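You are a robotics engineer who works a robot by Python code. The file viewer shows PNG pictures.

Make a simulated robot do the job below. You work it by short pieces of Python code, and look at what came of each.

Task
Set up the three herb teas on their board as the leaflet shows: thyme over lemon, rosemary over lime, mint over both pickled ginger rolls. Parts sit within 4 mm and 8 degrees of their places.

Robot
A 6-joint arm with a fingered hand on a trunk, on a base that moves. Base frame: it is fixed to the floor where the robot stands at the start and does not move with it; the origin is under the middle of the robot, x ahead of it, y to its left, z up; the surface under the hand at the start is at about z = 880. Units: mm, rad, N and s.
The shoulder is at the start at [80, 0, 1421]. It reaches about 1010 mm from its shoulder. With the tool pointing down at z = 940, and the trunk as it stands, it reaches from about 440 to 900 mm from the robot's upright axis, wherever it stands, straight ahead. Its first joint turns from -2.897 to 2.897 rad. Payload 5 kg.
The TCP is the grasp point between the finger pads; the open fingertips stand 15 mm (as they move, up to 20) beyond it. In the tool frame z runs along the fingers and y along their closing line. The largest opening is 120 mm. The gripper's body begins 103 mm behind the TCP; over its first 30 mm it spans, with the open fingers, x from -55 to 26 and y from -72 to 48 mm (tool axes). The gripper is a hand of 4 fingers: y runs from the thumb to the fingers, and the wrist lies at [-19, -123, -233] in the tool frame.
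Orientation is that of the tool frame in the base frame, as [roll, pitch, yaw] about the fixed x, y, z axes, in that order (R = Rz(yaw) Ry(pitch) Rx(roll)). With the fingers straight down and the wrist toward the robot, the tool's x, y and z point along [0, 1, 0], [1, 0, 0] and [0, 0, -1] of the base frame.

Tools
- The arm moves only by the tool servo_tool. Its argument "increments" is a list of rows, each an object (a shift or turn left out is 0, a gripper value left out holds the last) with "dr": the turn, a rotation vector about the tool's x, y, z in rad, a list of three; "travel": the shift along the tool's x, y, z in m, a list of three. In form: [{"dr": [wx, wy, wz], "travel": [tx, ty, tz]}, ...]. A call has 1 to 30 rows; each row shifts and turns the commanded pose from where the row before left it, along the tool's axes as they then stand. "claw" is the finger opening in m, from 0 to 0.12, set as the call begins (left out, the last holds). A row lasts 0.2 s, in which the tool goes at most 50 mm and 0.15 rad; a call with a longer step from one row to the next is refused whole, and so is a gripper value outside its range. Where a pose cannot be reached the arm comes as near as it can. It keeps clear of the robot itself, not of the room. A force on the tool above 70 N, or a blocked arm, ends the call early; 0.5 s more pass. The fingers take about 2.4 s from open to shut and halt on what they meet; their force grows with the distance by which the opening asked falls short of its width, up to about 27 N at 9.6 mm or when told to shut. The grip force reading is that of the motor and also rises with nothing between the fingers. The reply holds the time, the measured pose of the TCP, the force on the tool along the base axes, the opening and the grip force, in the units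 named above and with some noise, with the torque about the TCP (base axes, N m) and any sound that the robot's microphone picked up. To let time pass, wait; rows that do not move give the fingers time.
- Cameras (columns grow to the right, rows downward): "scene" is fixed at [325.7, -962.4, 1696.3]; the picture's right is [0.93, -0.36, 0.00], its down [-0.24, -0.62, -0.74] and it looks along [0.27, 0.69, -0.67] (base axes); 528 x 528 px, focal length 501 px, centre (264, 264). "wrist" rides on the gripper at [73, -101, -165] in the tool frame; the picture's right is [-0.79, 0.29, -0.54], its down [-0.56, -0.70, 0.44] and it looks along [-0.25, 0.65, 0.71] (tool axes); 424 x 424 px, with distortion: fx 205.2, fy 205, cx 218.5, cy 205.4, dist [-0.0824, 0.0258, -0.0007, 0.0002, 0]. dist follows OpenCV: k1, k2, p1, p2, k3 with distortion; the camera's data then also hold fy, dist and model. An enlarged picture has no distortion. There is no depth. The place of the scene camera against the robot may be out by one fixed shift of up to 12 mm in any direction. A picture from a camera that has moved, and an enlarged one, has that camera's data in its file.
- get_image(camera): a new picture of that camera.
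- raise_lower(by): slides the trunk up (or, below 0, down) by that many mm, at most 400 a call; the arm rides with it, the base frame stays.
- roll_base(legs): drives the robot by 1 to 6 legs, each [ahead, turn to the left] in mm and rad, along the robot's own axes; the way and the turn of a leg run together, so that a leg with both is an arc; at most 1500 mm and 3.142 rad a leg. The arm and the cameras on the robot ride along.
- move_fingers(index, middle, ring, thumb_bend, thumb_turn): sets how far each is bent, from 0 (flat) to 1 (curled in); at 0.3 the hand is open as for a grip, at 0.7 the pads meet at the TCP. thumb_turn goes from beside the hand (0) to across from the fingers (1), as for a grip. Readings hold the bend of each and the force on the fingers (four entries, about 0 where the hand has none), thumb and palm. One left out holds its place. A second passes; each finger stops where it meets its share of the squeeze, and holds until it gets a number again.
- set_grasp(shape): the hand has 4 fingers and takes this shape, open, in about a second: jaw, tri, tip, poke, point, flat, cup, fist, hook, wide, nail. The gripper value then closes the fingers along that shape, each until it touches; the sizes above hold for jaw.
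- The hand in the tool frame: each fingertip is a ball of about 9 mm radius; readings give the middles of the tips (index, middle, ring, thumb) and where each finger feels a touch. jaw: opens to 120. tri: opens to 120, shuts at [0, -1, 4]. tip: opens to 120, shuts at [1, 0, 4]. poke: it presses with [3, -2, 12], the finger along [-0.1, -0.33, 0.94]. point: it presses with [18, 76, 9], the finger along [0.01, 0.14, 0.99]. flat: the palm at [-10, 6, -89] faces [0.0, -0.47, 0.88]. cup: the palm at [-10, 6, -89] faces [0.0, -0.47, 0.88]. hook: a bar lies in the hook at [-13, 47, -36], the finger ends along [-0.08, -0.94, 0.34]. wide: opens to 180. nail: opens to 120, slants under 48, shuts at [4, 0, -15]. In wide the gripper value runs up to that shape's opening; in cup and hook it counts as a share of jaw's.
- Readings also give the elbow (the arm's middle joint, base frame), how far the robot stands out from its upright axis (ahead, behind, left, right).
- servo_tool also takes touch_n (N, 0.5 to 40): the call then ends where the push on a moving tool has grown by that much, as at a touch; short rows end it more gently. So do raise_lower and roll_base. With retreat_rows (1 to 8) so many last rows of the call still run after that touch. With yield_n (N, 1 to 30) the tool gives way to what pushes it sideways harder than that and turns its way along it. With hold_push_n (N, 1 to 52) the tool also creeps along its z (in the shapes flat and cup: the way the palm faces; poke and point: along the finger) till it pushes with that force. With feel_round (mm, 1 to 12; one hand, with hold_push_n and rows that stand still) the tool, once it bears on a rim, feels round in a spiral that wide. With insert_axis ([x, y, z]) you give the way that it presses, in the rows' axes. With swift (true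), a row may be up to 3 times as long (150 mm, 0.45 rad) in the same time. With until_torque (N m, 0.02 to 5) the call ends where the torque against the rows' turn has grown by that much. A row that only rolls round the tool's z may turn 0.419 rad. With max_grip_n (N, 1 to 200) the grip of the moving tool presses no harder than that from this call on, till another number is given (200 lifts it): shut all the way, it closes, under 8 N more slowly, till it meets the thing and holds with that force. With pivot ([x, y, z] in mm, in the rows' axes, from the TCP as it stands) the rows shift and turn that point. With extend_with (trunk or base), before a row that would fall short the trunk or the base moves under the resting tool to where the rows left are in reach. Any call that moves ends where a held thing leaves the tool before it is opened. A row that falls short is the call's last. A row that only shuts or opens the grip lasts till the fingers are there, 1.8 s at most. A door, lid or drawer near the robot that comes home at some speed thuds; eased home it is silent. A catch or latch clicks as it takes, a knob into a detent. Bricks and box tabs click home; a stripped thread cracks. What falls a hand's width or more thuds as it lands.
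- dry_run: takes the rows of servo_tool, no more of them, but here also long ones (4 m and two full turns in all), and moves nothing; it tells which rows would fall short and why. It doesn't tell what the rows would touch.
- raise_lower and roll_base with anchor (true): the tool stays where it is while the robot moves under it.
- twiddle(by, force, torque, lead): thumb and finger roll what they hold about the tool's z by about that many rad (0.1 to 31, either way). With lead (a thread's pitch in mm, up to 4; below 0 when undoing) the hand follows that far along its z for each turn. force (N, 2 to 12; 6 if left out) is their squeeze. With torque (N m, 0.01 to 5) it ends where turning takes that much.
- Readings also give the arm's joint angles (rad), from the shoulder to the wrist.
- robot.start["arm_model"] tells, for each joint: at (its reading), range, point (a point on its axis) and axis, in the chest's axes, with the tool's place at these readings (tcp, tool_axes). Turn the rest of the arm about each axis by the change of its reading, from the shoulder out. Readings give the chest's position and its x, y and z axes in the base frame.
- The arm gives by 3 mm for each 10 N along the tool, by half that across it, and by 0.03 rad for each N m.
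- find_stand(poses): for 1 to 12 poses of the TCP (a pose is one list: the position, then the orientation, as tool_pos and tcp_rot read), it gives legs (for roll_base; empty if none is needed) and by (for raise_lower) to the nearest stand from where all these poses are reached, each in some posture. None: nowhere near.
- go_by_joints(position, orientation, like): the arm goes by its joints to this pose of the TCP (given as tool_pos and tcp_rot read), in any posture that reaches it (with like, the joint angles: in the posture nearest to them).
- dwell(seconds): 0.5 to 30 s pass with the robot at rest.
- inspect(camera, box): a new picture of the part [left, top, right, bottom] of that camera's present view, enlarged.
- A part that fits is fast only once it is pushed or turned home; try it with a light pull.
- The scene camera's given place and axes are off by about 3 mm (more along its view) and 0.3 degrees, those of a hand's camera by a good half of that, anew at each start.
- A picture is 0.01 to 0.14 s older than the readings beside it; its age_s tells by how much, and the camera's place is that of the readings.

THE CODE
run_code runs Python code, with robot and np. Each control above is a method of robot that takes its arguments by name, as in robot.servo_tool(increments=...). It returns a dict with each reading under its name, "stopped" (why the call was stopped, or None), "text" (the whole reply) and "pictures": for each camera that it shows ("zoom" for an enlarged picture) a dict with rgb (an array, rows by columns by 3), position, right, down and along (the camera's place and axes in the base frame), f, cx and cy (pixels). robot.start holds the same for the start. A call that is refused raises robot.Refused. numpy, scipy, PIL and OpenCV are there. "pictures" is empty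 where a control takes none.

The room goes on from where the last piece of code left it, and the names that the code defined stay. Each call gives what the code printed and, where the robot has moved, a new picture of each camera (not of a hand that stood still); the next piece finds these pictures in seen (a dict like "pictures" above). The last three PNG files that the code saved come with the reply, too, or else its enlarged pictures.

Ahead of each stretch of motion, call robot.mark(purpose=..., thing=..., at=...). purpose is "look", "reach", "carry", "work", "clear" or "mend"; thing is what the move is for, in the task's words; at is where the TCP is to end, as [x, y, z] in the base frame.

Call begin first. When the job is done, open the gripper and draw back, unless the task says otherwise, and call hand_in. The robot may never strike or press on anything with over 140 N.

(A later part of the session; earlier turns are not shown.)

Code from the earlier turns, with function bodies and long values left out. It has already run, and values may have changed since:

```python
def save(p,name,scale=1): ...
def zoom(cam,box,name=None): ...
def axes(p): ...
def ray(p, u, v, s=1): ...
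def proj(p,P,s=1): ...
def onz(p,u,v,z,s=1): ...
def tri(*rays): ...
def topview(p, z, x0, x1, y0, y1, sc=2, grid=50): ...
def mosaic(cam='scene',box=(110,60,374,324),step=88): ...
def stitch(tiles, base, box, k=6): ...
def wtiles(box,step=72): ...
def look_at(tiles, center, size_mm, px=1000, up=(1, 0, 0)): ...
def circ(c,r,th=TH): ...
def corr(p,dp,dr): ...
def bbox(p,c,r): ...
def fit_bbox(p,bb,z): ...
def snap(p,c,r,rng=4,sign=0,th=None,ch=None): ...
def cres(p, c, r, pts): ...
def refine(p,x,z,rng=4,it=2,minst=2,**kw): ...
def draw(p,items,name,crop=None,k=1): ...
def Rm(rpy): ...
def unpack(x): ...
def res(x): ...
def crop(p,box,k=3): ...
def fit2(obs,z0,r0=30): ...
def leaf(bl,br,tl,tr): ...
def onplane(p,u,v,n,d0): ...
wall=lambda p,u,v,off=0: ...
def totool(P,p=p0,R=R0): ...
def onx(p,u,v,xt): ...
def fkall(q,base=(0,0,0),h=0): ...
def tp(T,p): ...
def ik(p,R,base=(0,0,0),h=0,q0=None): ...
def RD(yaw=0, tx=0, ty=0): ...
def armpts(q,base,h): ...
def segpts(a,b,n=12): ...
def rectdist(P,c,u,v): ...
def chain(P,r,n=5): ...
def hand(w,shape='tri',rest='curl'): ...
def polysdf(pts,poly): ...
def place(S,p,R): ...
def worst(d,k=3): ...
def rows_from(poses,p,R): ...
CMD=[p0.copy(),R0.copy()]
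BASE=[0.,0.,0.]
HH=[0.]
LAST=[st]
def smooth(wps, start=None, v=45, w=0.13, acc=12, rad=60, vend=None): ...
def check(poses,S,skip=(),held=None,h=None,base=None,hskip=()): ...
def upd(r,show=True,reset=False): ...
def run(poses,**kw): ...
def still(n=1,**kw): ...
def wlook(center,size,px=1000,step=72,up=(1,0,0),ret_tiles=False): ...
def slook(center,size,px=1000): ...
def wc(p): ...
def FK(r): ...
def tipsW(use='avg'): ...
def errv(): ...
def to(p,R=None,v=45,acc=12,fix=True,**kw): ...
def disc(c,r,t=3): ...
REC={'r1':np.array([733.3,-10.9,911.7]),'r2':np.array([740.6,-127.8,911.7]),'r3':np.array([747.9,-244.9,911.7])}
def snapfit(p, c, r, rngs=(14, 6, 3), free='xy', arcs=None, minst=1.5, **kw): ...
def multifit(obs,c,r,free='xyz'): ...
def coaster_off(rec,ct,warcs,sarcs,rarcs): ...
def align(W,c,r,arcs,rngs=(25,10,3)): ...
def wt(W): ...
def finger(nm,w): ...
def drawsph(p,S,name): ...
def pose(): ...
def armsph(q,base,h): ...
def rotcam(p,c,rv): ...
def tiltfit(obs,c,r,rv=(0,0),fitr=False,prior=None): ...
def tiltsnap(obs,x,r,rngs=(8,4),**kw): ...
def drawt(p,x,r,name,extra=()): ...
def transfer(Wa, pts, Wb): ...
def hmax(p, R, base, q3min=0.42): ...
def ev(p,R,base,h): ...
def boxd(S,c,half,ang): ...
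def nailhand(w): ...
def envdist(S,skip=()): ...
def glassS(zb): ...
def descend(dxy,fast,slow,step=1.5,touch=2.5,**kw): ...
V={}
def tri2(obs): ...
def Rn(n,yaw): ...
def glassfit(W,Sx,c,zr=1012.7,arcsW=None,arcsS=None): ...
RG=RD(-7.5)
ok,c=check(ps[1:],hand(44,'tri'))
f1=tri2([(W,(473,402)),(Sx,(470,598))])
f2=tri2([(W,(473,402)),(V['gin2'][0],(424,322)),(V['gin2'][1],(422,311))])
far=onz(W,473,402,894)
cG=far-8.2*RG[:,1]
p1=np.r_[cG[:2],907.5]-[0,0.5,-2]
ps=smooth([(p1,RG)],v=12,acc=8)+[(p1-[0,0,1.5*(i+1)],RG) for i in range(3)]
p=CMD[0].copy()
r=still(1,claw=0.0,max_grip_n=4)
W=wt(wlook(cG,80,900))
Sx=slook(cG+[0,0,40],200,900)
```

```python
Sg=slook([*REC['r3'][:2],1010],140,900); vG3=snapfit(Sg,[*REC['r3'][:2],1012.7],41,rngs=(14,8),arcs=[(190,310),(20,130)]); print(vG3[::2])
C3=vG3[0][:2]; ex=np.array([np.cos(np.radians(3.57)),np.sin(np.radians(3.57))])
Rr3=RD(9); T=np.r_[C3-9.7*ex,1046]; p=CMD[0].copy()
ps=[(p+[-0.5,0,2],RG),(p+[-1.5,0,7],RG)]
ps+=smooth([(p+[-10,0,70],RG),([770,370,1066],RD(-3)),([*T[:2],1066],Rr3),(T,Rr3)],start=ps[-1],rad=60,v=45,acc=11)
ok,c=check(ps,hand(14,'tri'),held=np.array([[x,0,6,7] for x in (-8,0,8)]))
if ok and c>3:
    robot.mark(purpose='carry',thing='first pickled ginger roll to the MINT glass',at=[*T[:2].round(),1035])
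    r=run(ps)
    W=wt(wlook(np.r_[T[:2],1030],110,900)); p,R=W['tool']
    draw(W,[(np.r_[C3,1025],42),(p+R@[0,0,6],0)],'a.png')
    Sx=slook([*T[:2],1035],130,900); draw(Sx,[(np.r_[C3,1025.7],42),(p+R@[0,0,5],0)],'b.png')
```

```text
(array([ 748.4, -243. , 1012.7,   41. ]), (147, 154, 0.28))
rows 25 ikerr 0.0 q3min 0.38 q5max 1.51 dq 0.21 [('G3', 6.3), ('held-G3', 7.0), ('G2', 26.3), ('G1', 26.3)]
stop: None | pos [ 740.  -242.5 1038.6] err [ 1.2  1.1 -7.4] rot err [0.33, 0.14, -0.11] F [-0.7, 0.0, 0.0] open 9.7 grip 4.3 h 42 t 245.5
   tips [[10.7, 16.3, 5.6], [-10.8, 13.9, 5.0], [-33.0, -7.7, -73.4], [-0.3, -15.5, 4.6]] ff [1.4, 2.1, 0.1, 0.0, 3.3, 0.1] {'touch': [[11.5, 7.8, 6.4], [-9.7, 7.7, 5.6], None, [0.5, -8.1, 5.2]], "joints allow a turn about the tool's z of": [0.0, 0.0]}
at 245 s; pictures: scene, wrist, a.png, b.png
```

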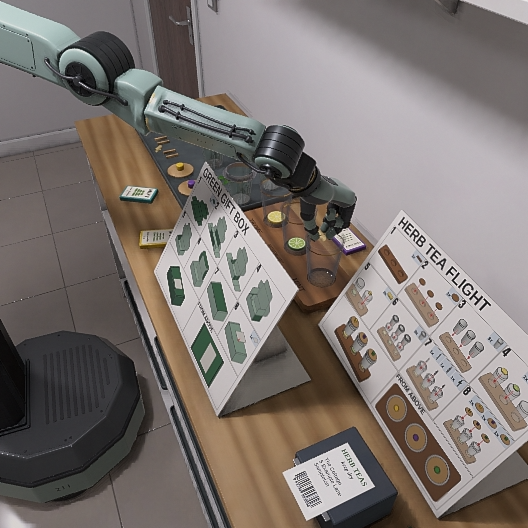

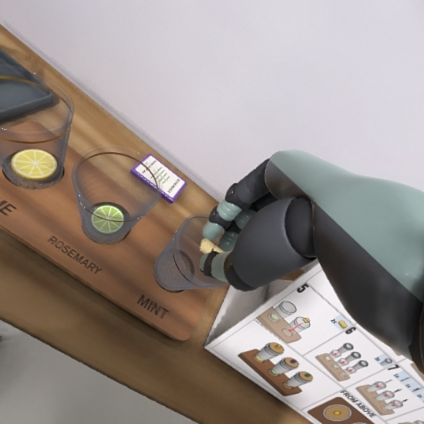

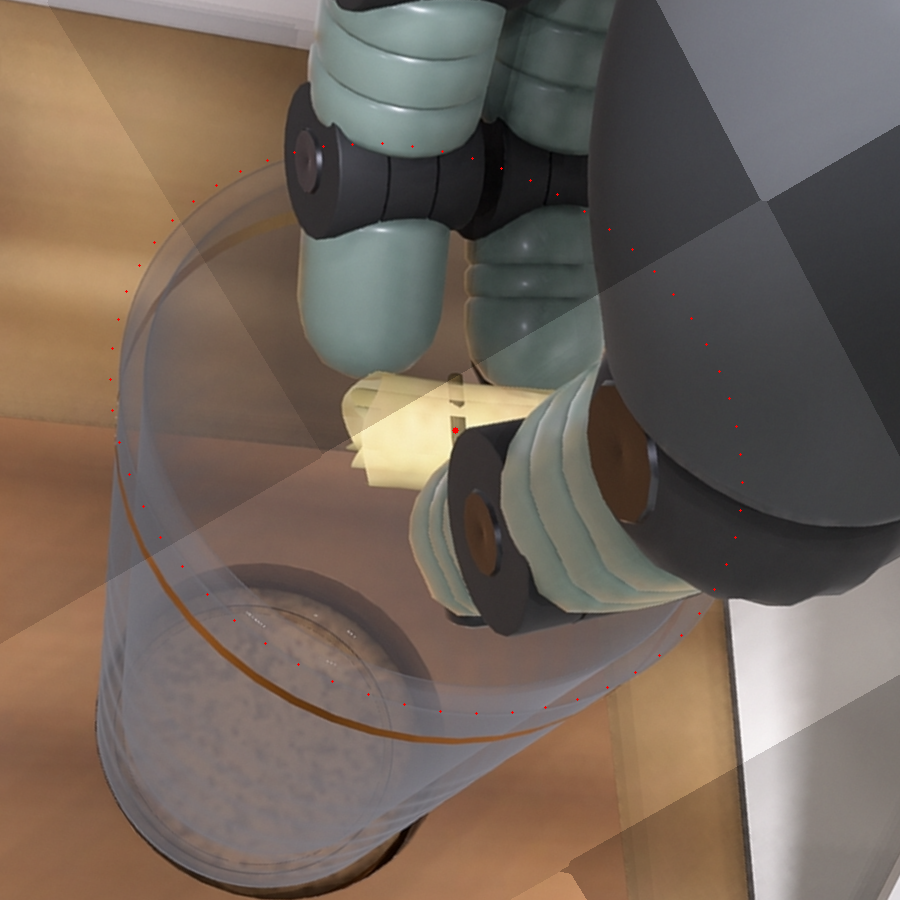

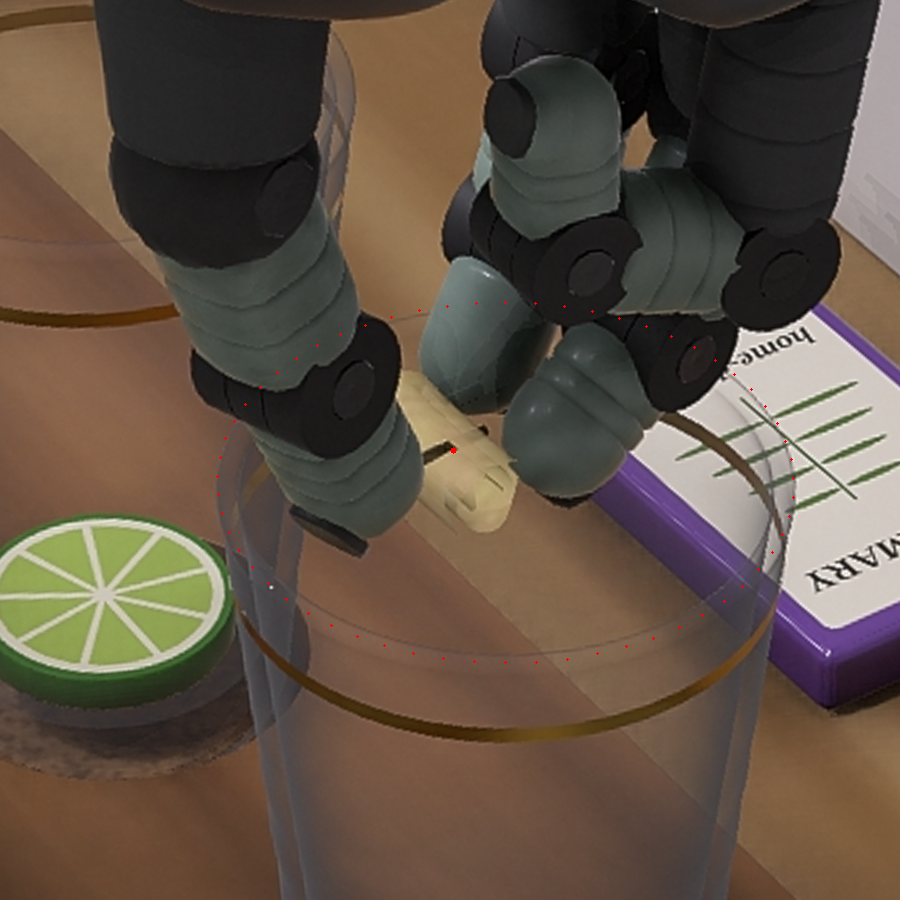

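```python
def hd(Wv,a,b,z):
    A_,B_=onz(Wv,*a,z),onz(Wv,*b,z); d=A_-B_; return round(np.degrees(np.arctan2(d[1],d[0]))%180,1)
print(hd(W,(383,373),(553,392),1036),hd(W,(368,485),(422,489),1029),hd(Sx,(420,374),(512,460),1037))
print(tri2([(W,(456,377)),(Sx,(486,430))]))
print(snapfit(W,[*C3,1012.0],41,rngs=(14,8),arcs=[(30,190)])[::2])
```

```text
93.9 95.1 93.8
(array([ 746. , -241.8, 1034.8]), 0.2)
(array([ 748.7, -244.1, 1012. ,   41. ]), (49, 107, 0.72))
at 245 s; pictures: none, as the robot has not moved
```

```python
p=CMD[0].copy(); R=CMD[1].copy(); p0_=np.array(LAST[0]['tool_pos'])
d=np.array([0.4,-1.0,-2.5])
r=run([(p+d*.6,R),(p+d,R)],touch_n=2)
mv=np.array(r['tool_pos'])-p0_; print('moved',mv)
if np.linalg.norm(mv[:2]-[0.9,-1.5])<2.3 and not r['stopped']:
    robot.mark(purpose='clear',thing='first pickled ginger roll in the MINT glass',at=[739,-244,1035])
    r=still(3,claw=0.019)
    W=wt(wlook(np.r_[C3,920],90,900)); draw(W,[(np.r_[C3-9.7*ex,922],0),(np.r_[C3+9.7*ex,922],0),(np.r_[C3,915],26.5)],'a.png')
    Sx=slook([*C3,930],110,900); draw(Sx,[(np.r_[C3-9.7*ex,922],0),(np.r_[C3+9.7*ex,922],0),(np.r_[C3,915],26.5)],'b.png')
```

```text
stop: None | pos [ 738.4 -245.2 1039.1] err [-0.8 -0.6 -4.4] rot err [0.33, 0.09, -0.11] F [0.2, 0.6, 1.0] open 9.4 grip 3.7 h 41 t 246.6
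   tips [[10.7, 16.3, 5.6], [-10.8, 13.9, 5.0], [-33.0, -7.7, -73.4], [-0.3, -15.5, 4.6]] ff [1.4, 2.1, 0.0, 0.1, 3.3, 0.0] {'touch': [[12.2, 8.0, 6.5], [-10.0, 7.2, 5.2], None, [-0.3, -8.3, 6.0]], "joints allow a turn about the tool's z of": [1.745, 0.0]}
moved [-1.6 -2.7  0.5]
at 247 s; pictures: scene, wrist
```

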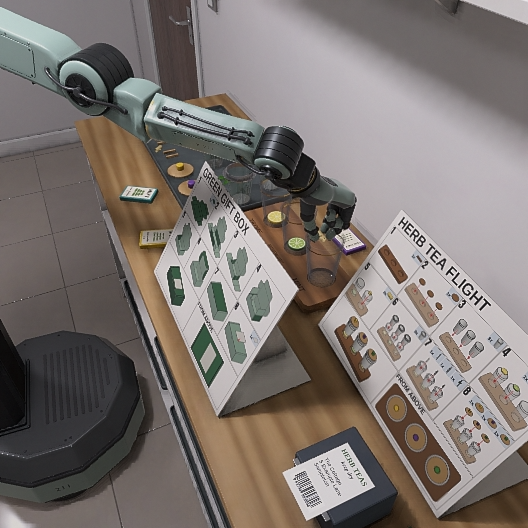

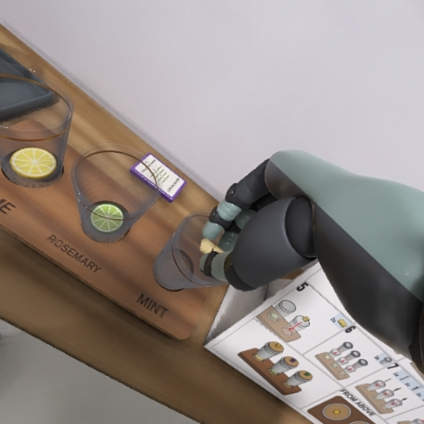

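```python
p=CMD[0].copy(); R=CMD[1].copy()
d=np.array([1.4,0.5,-2.0])
r=run([(p+d*.6,R),(p+d,R)],touch_n=2)
mv=np.array(r['tool_pos'])-p0_; print('moved',mv)
if np.linalg.norm(mv[:2]-[0.9,-1.5])<2.3 and not r['stopped']:
    robot.mark(purpose='clear',thing='first pickled ginger roll in the MINT glass',at=[739,-244,1035])
    r=still(3,claw=0.019)
    W=wt(wlook(np.r_[C3,920],90,900)); draw(W,[(np.r_[C3-9.7*ex,922],0),(np.r_[C3+9.7*ex,922],0),(np.r_[C3,915],26.5)],'a.png')
    Sx=slook([*C3,930],110,900); draw(Sx,[(np.r_[C3-9.7*ex,922],0),(np.r_[C3+9.7*ex,922],0),(np.r_[C3,915],26.5)],'b.png')
```

```text
stop: None | pos [ 740.9 -243.3 1036.1] err [ 0.3  0.8 -5.4] rot err [0.33, 0.14, -0.11] F [0.7, 0.3, -0.4] open 9.4 grip 4.6 h 40 t 247.6
   tips [[11.0, 14.8, 5.3], [-10.8, 13.9, 5.0], [-33.0, -7.7, -73.4], [-0.3, -15.5, 4.6]] ff [1.4, 2.2, 0.0, 0.0, 3.4, 0.1] {'touch': [[11.8, 7.9, 5.8], [-10.3, 7.7, 5.1], None, [-0.1, -8.4, 6.4]], "joints allow a turn about the tool's z of": [0.0, 0.0]}
moved [ 0.9 -0.8 -2.5]
stop: None | pos [ 740.9 -243.3 1036. ] err [ 0.3  0.8 -5.5] rot err [0.33, 0.14, -0.11] F [-0.1, 0.1, -0.1] open 16.3 grip 0.0 h 40 t 249.4
   tips [[11.0, 18.5, 4.6], [-11.1, 19.1, 5.2], [-32.8, -7.7, -66.5], [0.2, -19.6, 4.2]] ff [0.0, 0.1, 0.0, 0.0, 0.0, 0.0] {'mean force': [0.11, 0.16, -0.03], "joints allow a turn about the tool's z of": [0.0, 0.0], 'heard': 'thud'}
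at 249 s; pictures: scene, wrist, a.png, b.png
```

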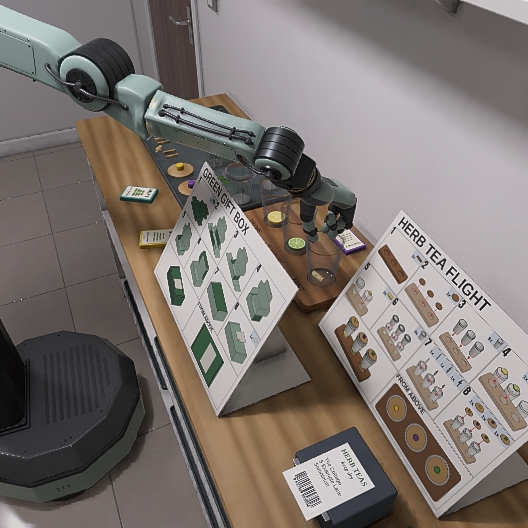

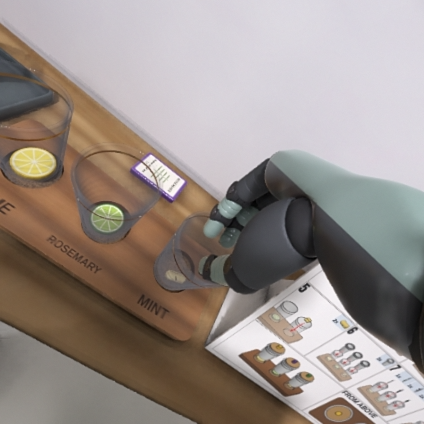

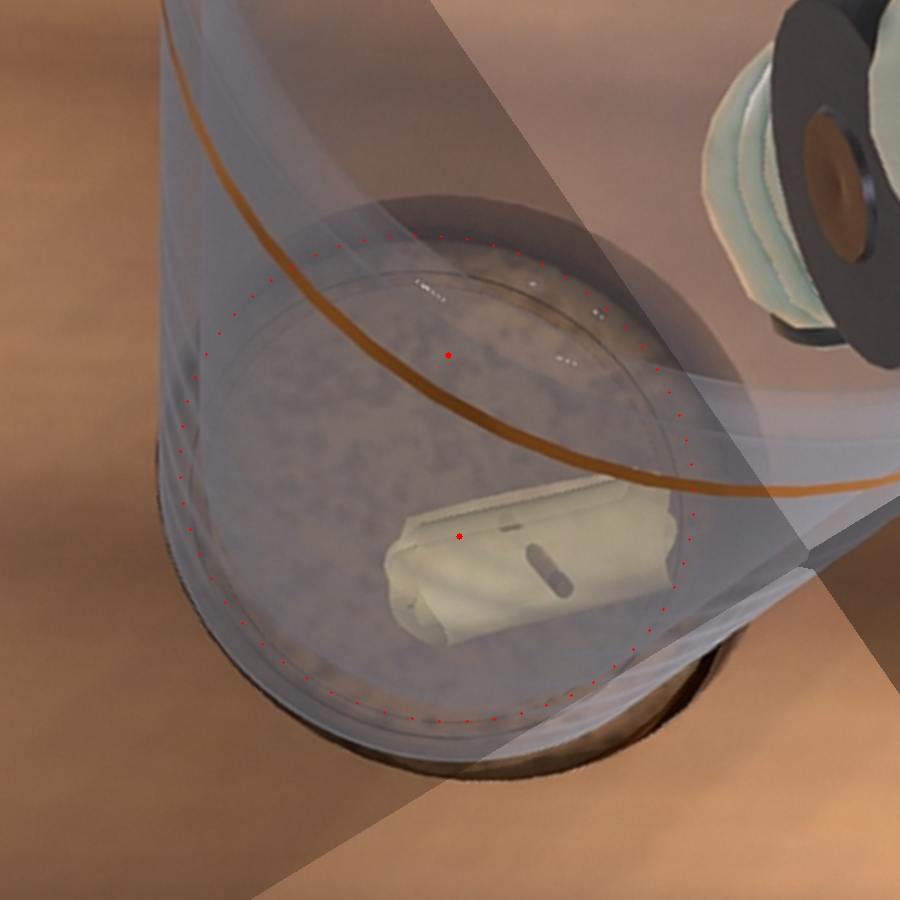

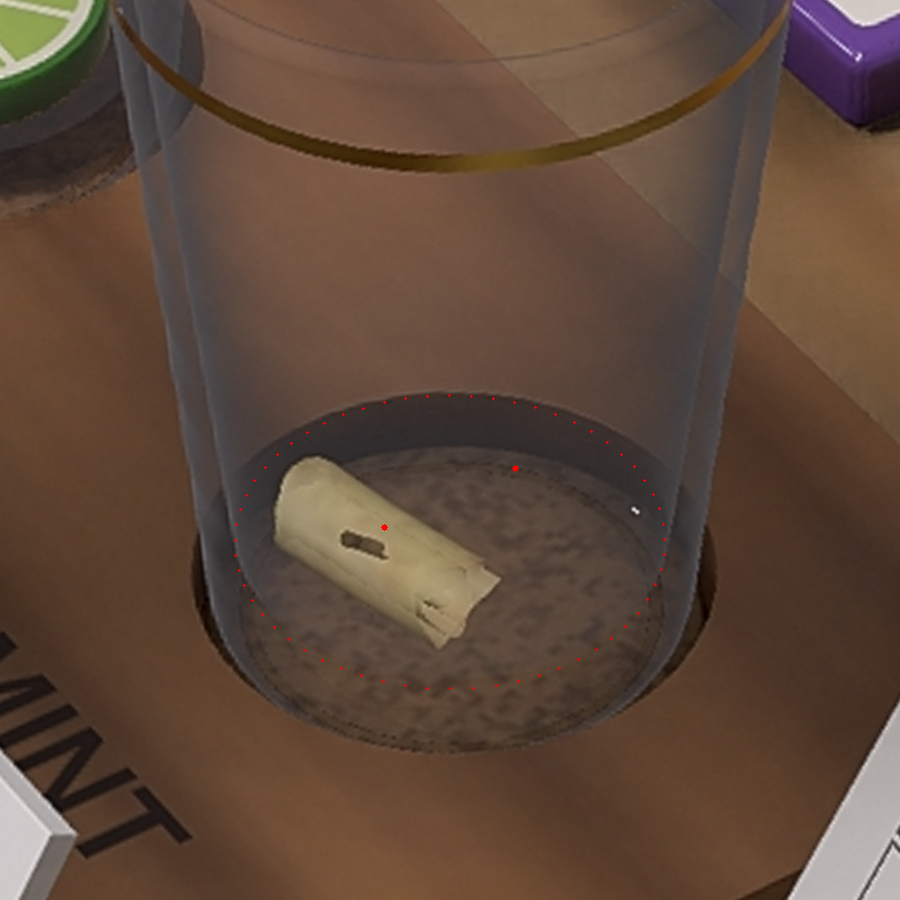

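```python
def rollpose(Wv,e1,e2,z):
    # e1, e2: the two long silhouette edges, each (pt, pt)
    P_=[onz(Wv,*u,z) for e in (e1,e2) for u in e]; a=(P_[0]+P_[2])/2; b=(P_[1]+P_[3])/2; d=a-b
    return (a+b)/2, round(np.degrees(np.arctan2(d[1],d[0]))%180,1), np.linalg.norm(d)
for z_ in (921,922,923):
    print(z_,rollpose(W,((407,517),(640,472)),((446,645),(672,588)),z_), rollpose(Sx,((325,459),(490,568)),((280,542),(440,648)),z_))
print(tri2([(W,(563,590)),(Sx,(347,540))]), C3)
```

```text
921 (array([ 737.9, -252.1,  921. ]), np.float64(106.9), np.float64(24.340070028561925)) (array([ 736.9, -246.7,  921. ]), np.float64(105.9), np.float64(27.70855126710124))
922 (array([ 737.5, -251.9,  922. ]), np.float64(106.9), np.float64(24.253602122240792)) (array([ 736.4, -247.6,  922. ]), np.float64(105.9), np.float64(27.67246988776893))
923 (array([ 737.1, -251.7,  923. ]), np.float64(106.9), np.float64(24.167134215919685)) (array([ 735.9, -248.5,  923. ]), np.float64(105.9), np.float64(27.63638850843656))
(array([ 729.8, -251.7,  931.2]), 0.7) [ 748.4 -243. ]
at 249 s; pictures: none, as the robot has not moved
```

```python
cH=np.array([536.3,488.3,894.5]); RH1=RD(-38)
ps=smooth([([*CMD[0][:2],1075],CMD[1]),([640,170,1055],RD(-10)),([548,430,985],RD(-30)),([*cH[:2],945],RH1)],rad=70)
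ok,c=check(ps[1:],hand(20,'tri'))
print(ev([*cH[:2],945],RH1,BASE,HH[0]), worst(envdist(place(hand(120,'tip'),np.r_[cH[:2],945],RH1)),3))
if ok and c>3:
    robot.mark(purpose='reach',thing='second pickled ginger roll',at=[538,490,902])
    run(ps)
    upd(robot.set_grasp(shape='tip'))
    W=wt(wlook(cH,110,900)); V['gin1'].append(W); a45=np.array([.707,.707,0]); b45=np.array([.707,-.707,0])
    draw(W,[(cH+14*a45,0),(cH-14*a45,0),(cH+8.2*b45,0),(cH-8.2*b45,0),([545.2,467.5,894],0),([508.7,488,901],0)],'a.png')
    Sx=slook(cH,120,900); draw(Sx,[(cH+14*a45,0),(cH-14*a45,0),(cH+8.2*b45,0),(cH-8.2*b45,0),([545.2,467.5,894],0),([508.7,488,901],0)],'b.png')
```

```text
rows 21 ikerr 0.0 q3min 0.54 q5max 1.81 dq 0.32 [('G1', 23.6), ('G2', 27.7), ('iA', 28.9), ('G3', 29.3)]
1.64/-1.81/315 [('ly', 81.0), ('iA', 82.3), ('lp', 176.6)]
stop: None | pos [536.4 489.2 942.9] err [ 0.1  0.9 -2.1] rot err [0.05, 0.15, 0.25] F [0.4, -1.1, 0.6] open 16.3 grip 0.1 h 41 t 254.4
   tips [[11.0, 18.5, 4.6], [-11.1, 19.1, 5.2], [-32.8, -7.7, -66.5], [0.2, -19.6, 4.2]] ff [0.0, 0.1, 0.0, 0.1, 0.0, 0.1] {"joints allow a turn about the tool's z of": [0.349, -2.967]}
stop: None | pos [536.3 488.9 943. ] err [ 0.   0.6 -2. ] rot err [0.05, 0.15, 0.25] F [-0.2, 0.0, 1.0] open 115.2 grip 0.2 h 41 t 255.3
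   tips [[0.8, 65.3, 4.3], [-12.3, -3.6, -53.3], [-32.8, -7.7, -66.5], [0.7, -69.5, 2.9]] ff [0.0, 0.1, 0.1, 0.0, 0.0, 0.0] {}
at 255 s; pictures: scene, wrist, a.png, b.png
```

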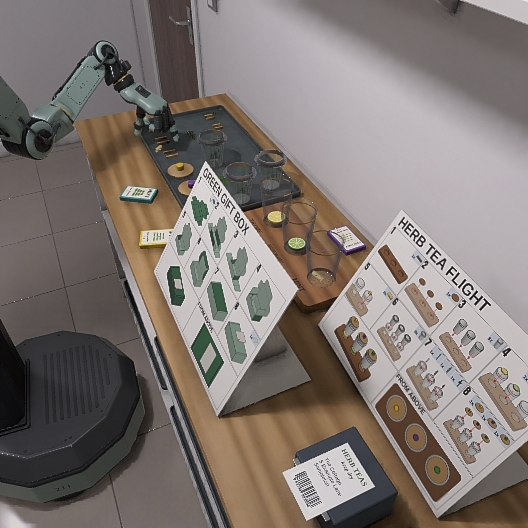

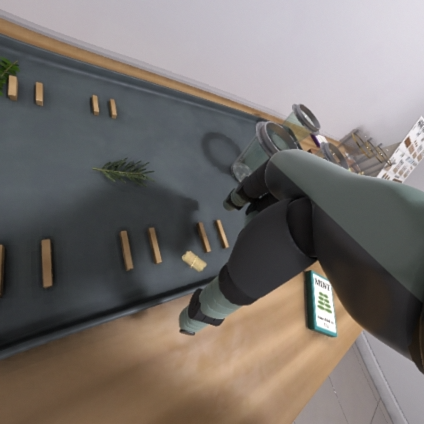

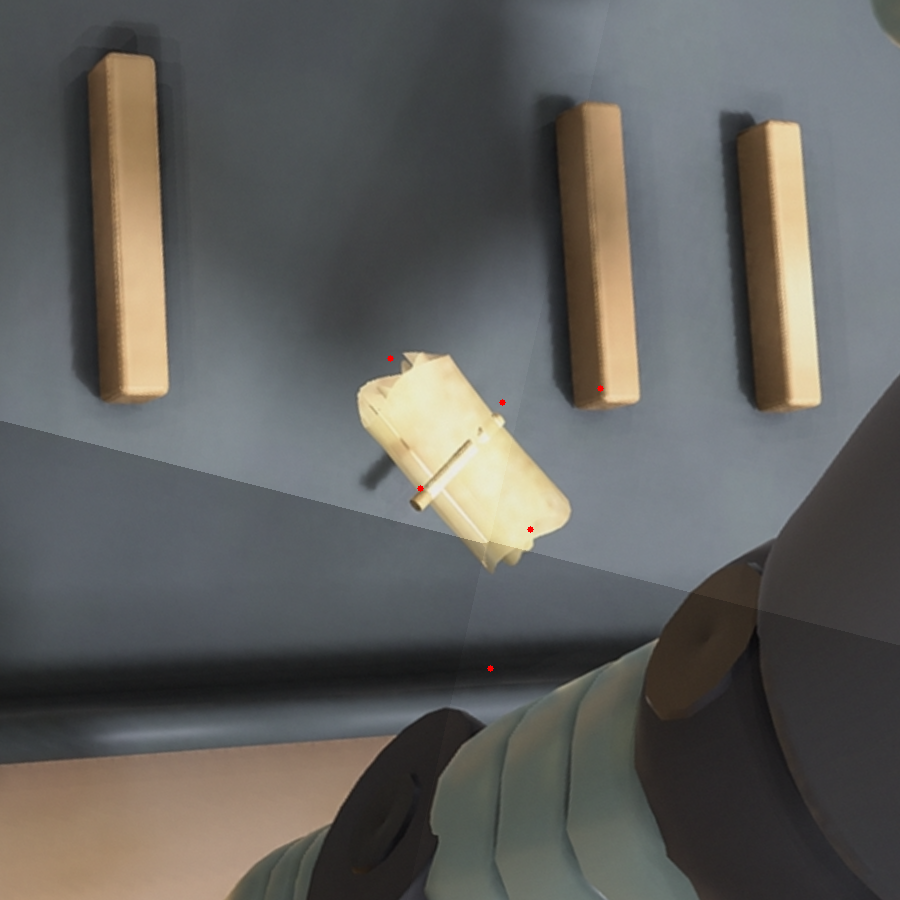

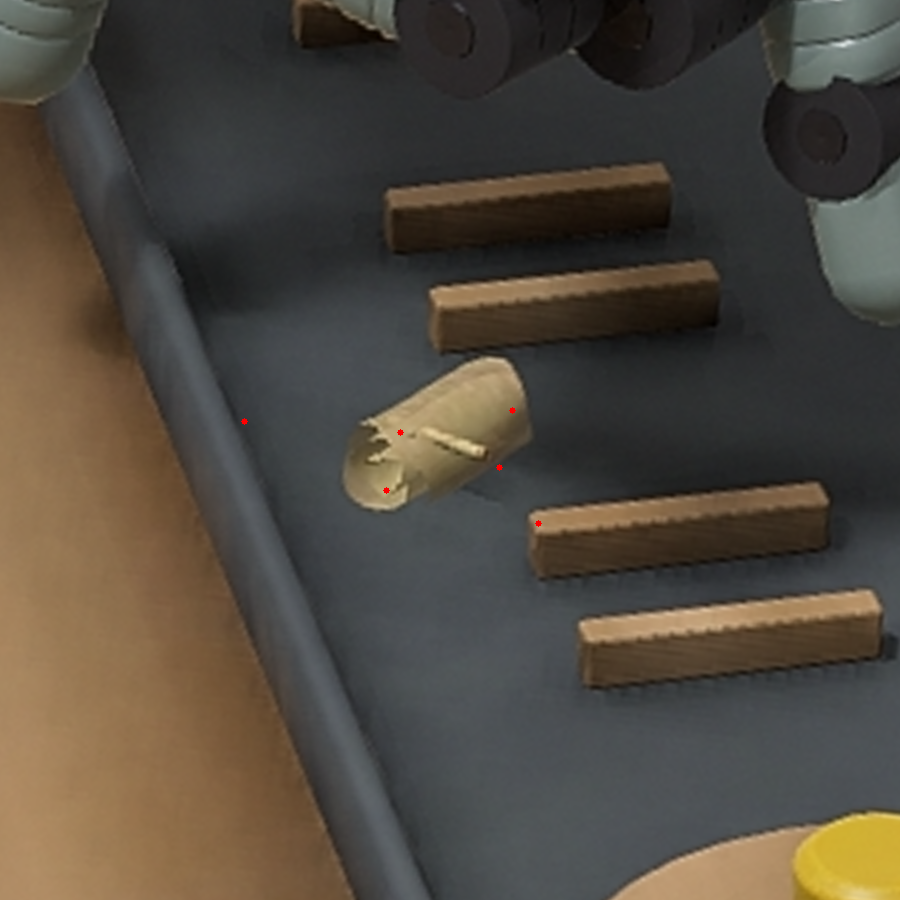

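```python
print('pick ends',tri2([(W,(417,504)),(V['gin1'][1],(347,425))]),tri2([(W,(500,421)),(V['gin1'][1],(449,324)),(Sx,(483,453))]))
print([onz(W,*u,895) for u in [(417,504),(500,421)]], rollpose(W,((360,420),(492,572)),((448,355),(570,510)),895))
print('rail',[onz(W,*u,894) for u in [(597,402),(638,400),(583,104)]],[onz(W,*u,887) for u in [(574,405),(557,120)]])
print('rim',[onz(W,*u,901) for u in [(300,700),(300,740),(50,715)]], tri2([(W,(638,400)),(Sx,(537,535))]))
V['rose'].append(wt(wlook([654,555,890],130,900)))
```

```text
pick ends (array([529.4, 494.8, 894.9]), 0.8) (array([540.3, 483.6, 896.1]), 1.1)
[array([528.6, 494.8, 895. ]), array([539.6, 483.1, 895. ])] (array([533.8, 487.6, 895. ]), np.float64(45.1), np.float64(25.319165577271797))
rail [array([543.4, 468.1, 894. ]), array([544.2, 461.7, 894. ]), array([582.8, 469.9, 894. ])] [array([544.1, 467.1, 887. ]), array([582.6, 469.5, 887. ])]
rim [array([504.8, 512.7, 901. ]), array([500.3, 512.7, 901. ]), array([502.9, 541.6, 901. ])] (array([544.1, 462.4, 895.1]), 0.1)
at 255 s; pictures: 1447_zoom.png, 1448_zoom.png, 1449_zoom.png
```

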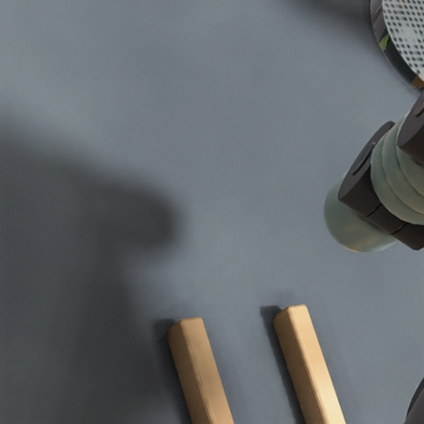

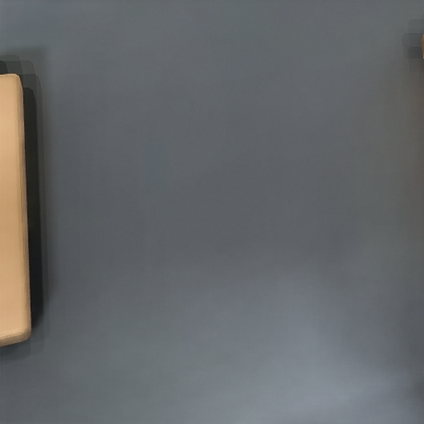

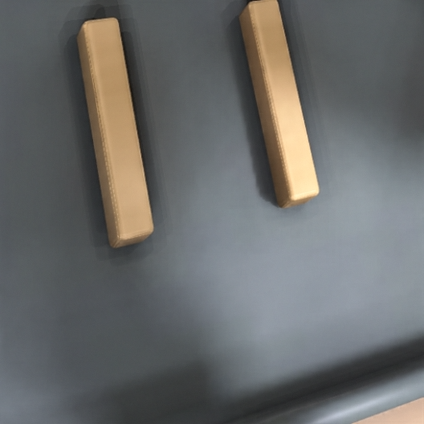

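```python
cH=np.array([534.2,488.7,895]); pg=np.array([535.2,491.1]); e=errv()
p=CMD[0].copy(); p1=np.r_[pg-e[:2],922]
ps=[(p+(p1-p)*(i+1)/9,RH1) for i in range(9)]
r=run(ps,claw=0.020,max_grip_n=3)
print(np.array(r['tool_pos'])[:2]-pg)
W=wt(wlook(cH,90,900)); save(W,'a.png')
```

```text
stop: None | pos [535.5 491.  918.3] err [ 0.3  0.5 -3.7] rot err [0.05, 0.15, 0.25] F [-0.3, 0.8, 0.0] open 20.2 grip 0.0 h 41 t 257.6
   tips [[2.7, 16.9, 5.4], [-11.7, -4.0, -56.7], [-33.3, -7.9, -66.6], [-0.4, -20.0, 3.0]] ff [0.0, 0.1, 0.1, 0.0, 0.0, 0.0] {"joints allow a turn about the tool's z of": [0.524, -3.316]}
[ 0.3 -0.1]
at 258 s; pictures: scene, wrist, a.png
```

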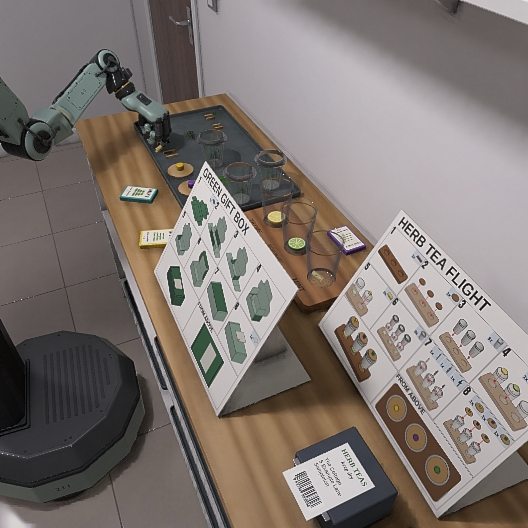

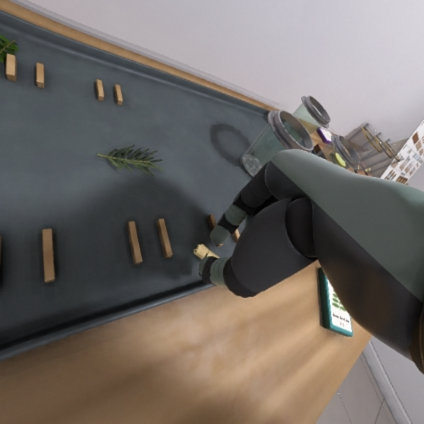

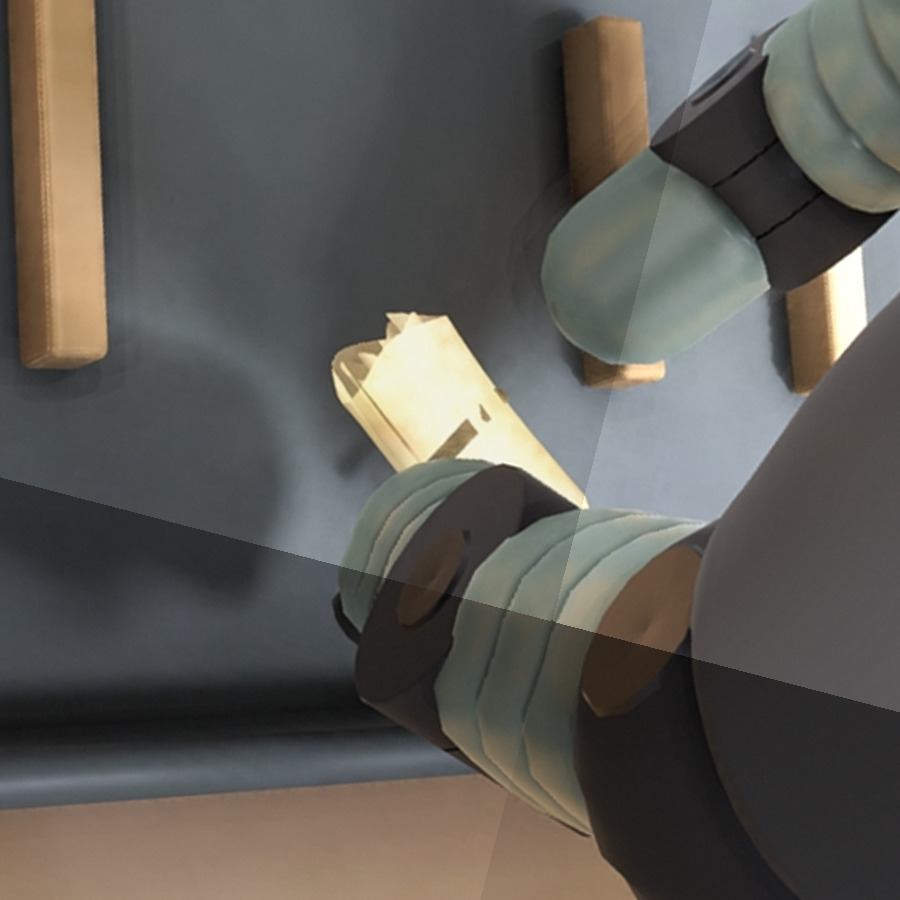

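```python
RH1=RD(-43); p=CMD[0].copy(); d=np.array([536.3,488.6])-np.array(LAST[0]['tool_pos'])[:2]
p1=np.r_[p[:2]+d*0.85,p[2]-6]
ps=[((p+p1)/2,RD(-40.5)),(p1,RH1)]+[(p1-[0,0,k],RH1) for k in (3,6,8,9.5,11)]
r=run(ps,touch_n=2)
print(tipsW())
W=wt(wlook(cH,90,900)); save(W,'a.png')
Sx=slook(cH,120,900); save(Sx,'b.png')
```

```text
stop: None | pos [536.2 490.  902.4] err [ 0.3  1.5 -2.6] rot err [0.22, 0.07, -0.02] F [0.6, 1.2, 1.6] open 21.1 grip 0.1 h 41 t 259.5
   tips [[2.2, 18.0, 5.0], [-11.8, -5.2, -55.2], [-32.7, -9.2, -65.7], [0.0, -21.4, 3.1]] ff [1.2, 0.0, 0.0, 0.0, 0.1, 0.0] {'touch': [[-5.0, 25.0, 7.4], None, None, None], "joints allow a turn about the tool's z of": [0.524, -3.665]}
[[550.9 479.3 897.3]
 [524.4 484.7 957.6]
 [507.2 472.1 968.1]
 [520.5 504.6 899.4]]
at 259 s; pictures: scene, wrist, a.png, b.png
```

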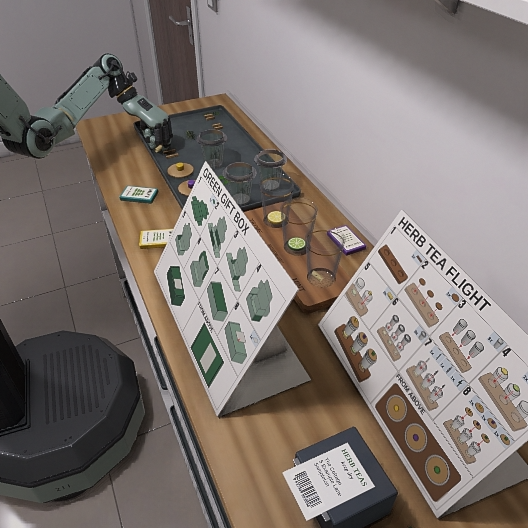

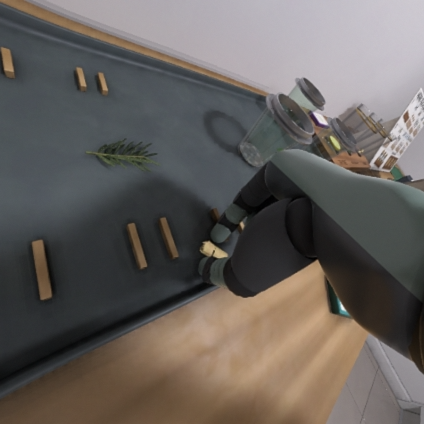

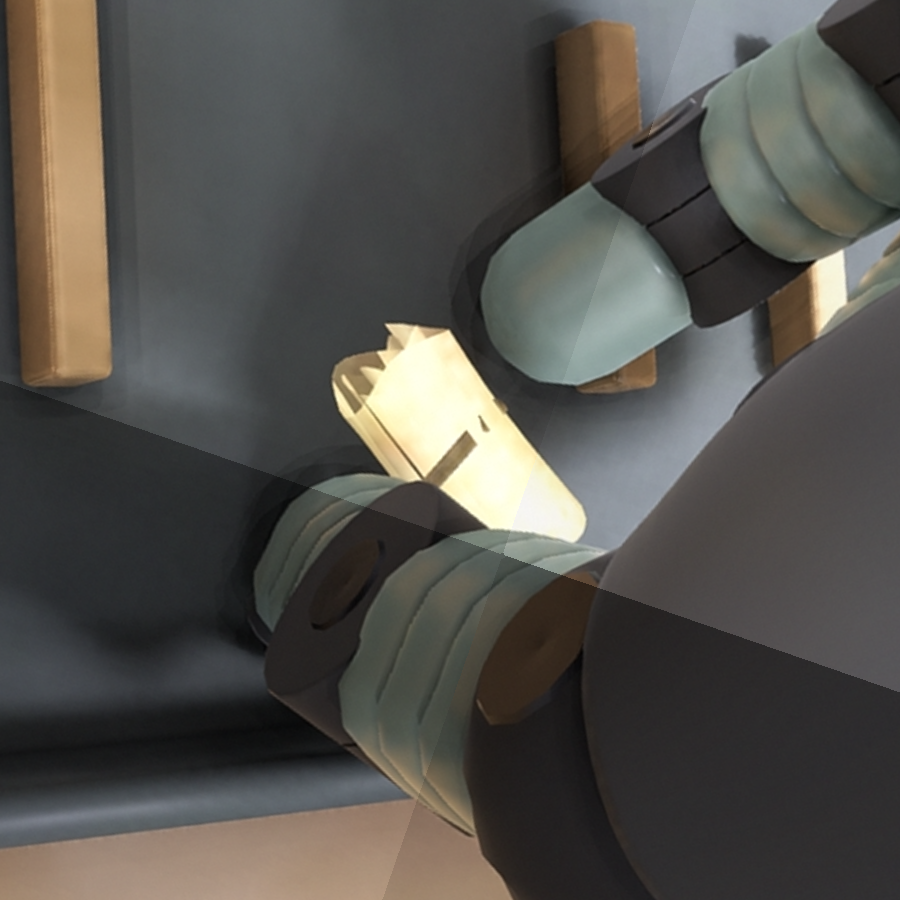

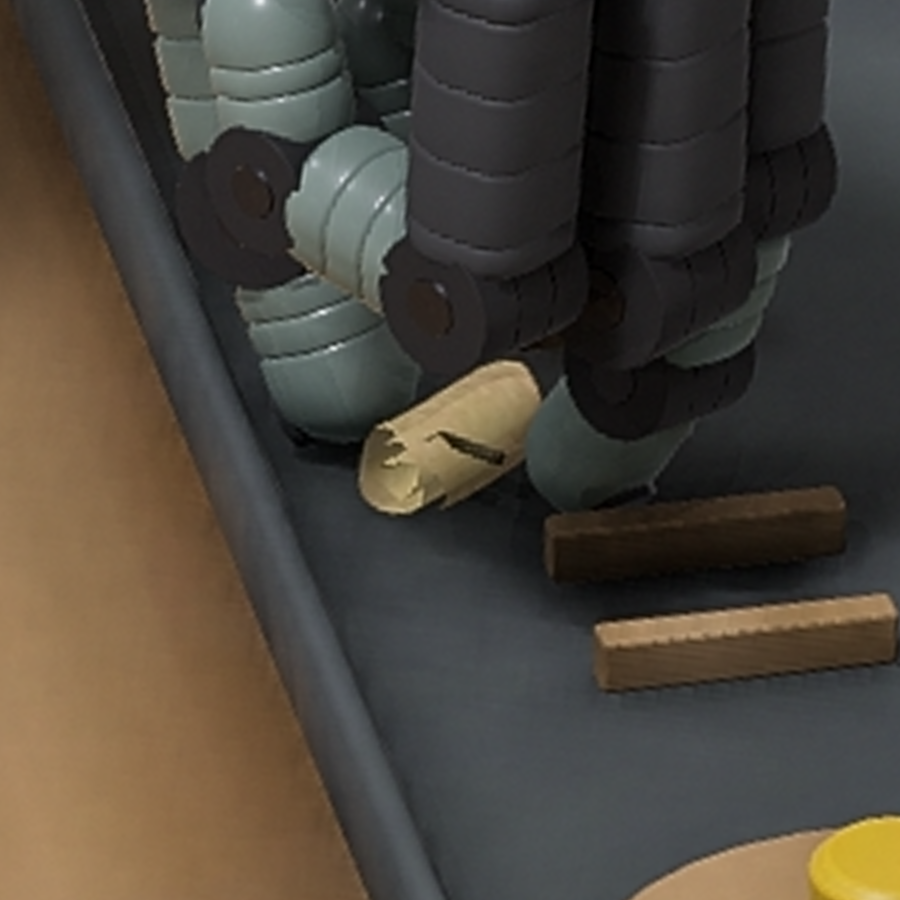

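```python
r=still(1,claw=0.0,max_grip_n=3)
W=wt(wlook(cH,90,900)); save(W,'a.png')
Sx=slook(cH,120,900); save(Sx,'b.png')
```

```text
stop: None | pos [536.1 489.5 902. ] err [ 0.2  1.  -3. ] rot err [0.15, -0.09, -0.13] F [0.1, -0.1, -0.6] open 13.2 grip 3.2 h 41 t 260.6
   tips [[2.1, 13.7, 5.2], [-11.1, -4.2, -60.0], [-32.7, -8.0, -70.0], [-0.1, -16.1, 2.9]] ff [2.6, 0.0, 0.0, 0.0, 2.5, 0.0] {'mean force': [0.2, 0.3, 0.17], 'touch': [[3.0, 6.6, 4.3], None, None, [0.2, -8.3, 4.8]], "joints allow a turn about the tool's z of": [0.524, -3.665]}
at 261 s; pictures: scene, wrist, a.png, b.png
```

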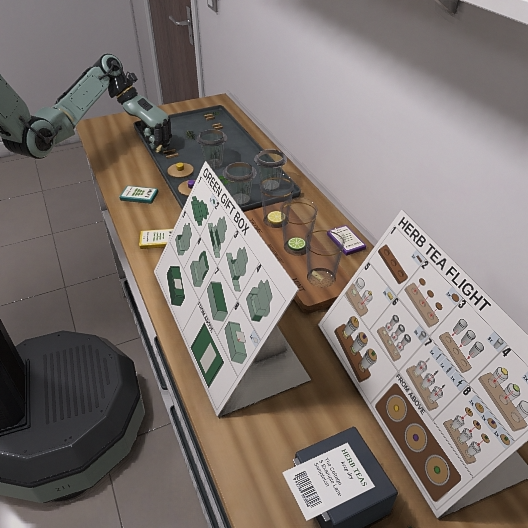

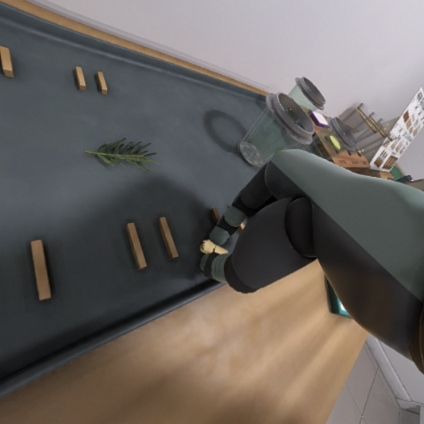

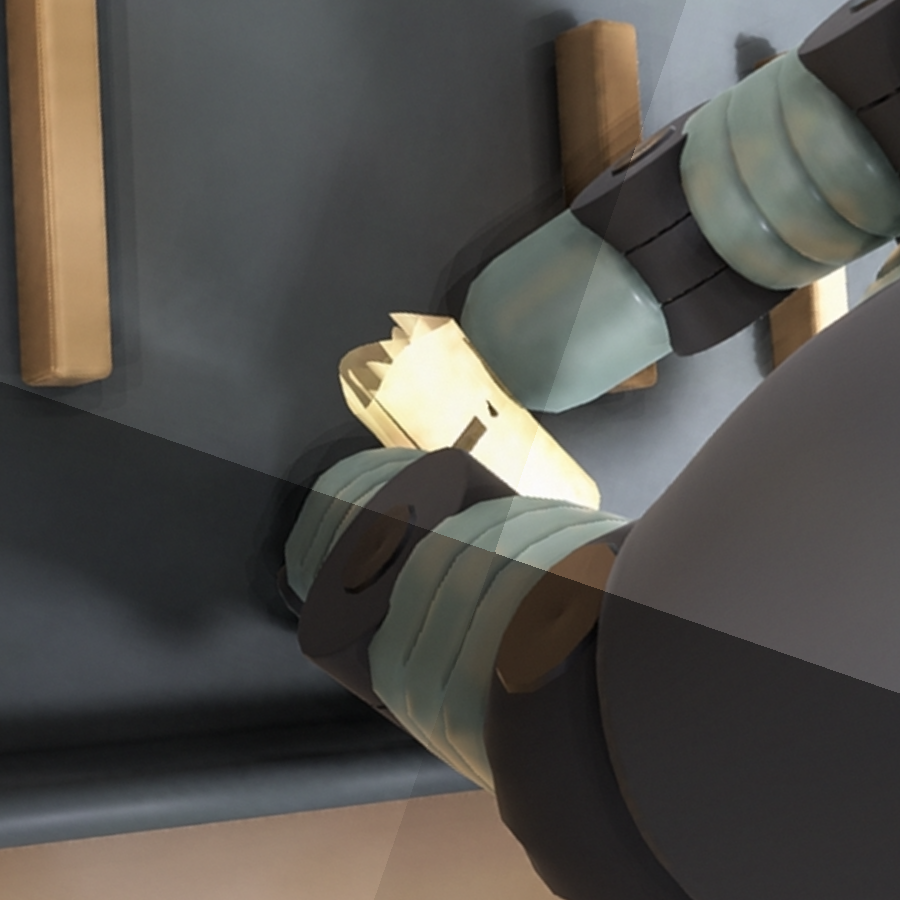

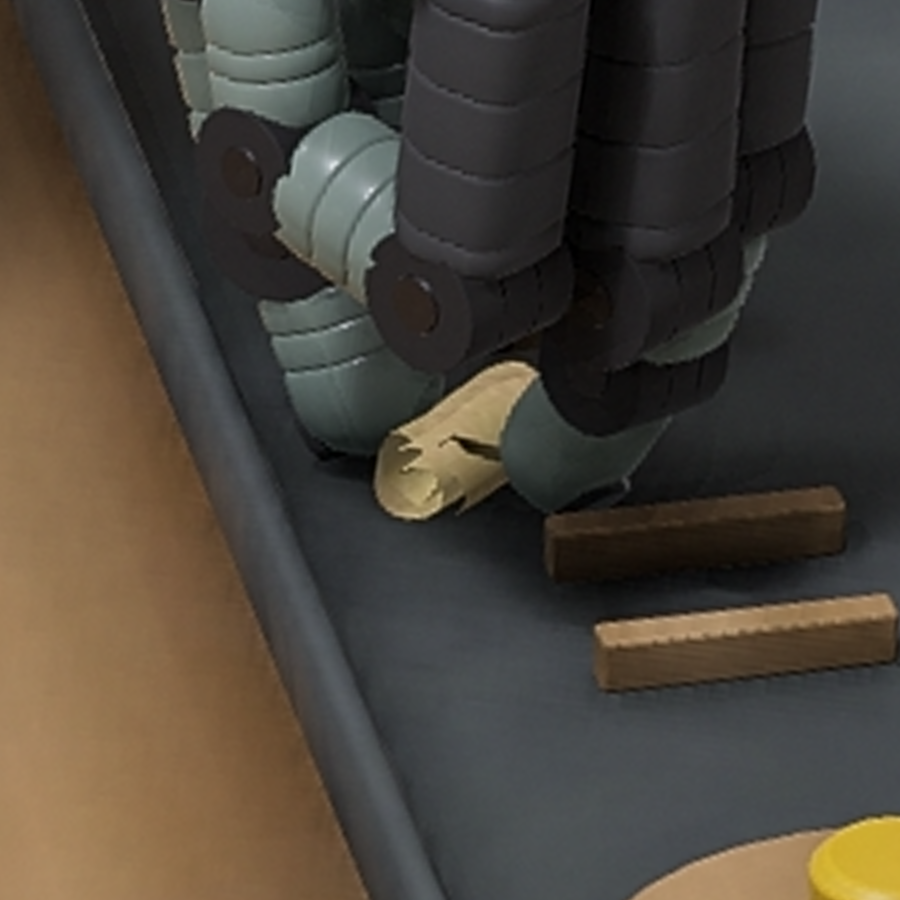

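```python
Rr3=RD(16); d19=np.array([np.cos(np.radians(17)),np.sin(np.radians(17))])
TG=np.array([748.5,-243.5])+9.3*d19
T=np.r_[TG-(Rr3@[-2.3,-0.9,0])[:2],1085]; p=CMD[0].copy()
ps=[(p+[0,0.3,2],RH1),(p+[0,0.5,8],RH1)]
ps+=smooth([(p+[0,0,60],RD(-38)),([585,330,1040],RD(-10)),([690,60,1085],RD(5)),(T,Rr3)],start=ps[-1],rad=70,v=45,acc=11)
ok,c=check(ps,hand(14,'tip'),held=np.array([[x,0,6,7] for x in (-10,-2,6)]))
print(ev(T,Rr3,BASE,HH[0]),ev(T-[0,0,40],Rr3,BASE,HH[0]-40))
if ok and c>3:
    robot.mark(purpose='carry',thing='second pickled ginger roll to the MINT glass',at=[*T[:2].round(),1042])
    r=run(ps)
    print(r['tool_pos'],T)
```

```text
rows 25 ikerr 8.9 q3min 0.21 q5max 1.83 dq 0.29 [('iA', 44.8), ('G1', 45.0), ('G3', 45.3), ('G2', 45.3)]
X X
at 261 s; pictures: none, as the robot has not moved
```

```python
for h in [41,20,0,-20,-40]:
    print(h,[(y,ev(np.r_[T[:2],1042],RD(y),BASE,h)) for y in (0,4,8,12,16)])
```

```text
41 [(0, '0.49/-1.10/68'), (4, '0.30/-1.05/68'), (8, 'X'), (12, 'X'), (16, 'X')]
20 [(0, '0.57/-1.16/68'), (4, '0.46/-1.14/68'), (8, 'X'), (12, 'X'), (16, 'X')]
0 [(0, '0.63/-1.22/68'), (4, '0.54/-1.21/68'), (8, '0.39/-1.17/68'), (12, 'X'), (16, 'X')]
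-20 [(0, '0.68/-1.27/62'), (4, '0.59/-1.26/68'), (8, '0.48/-1.24/68'), (12, 'X'), (16, 'X')]
-40 [(0, '0.71/-1.31/56'), (4, '0.63/-1.30/61'), (8, '0.53/-1.29/68'), (12, '0.37/-1.25/68'), (16, 'X')]
at 261 s; pictures: none, as the robot has not moved
```

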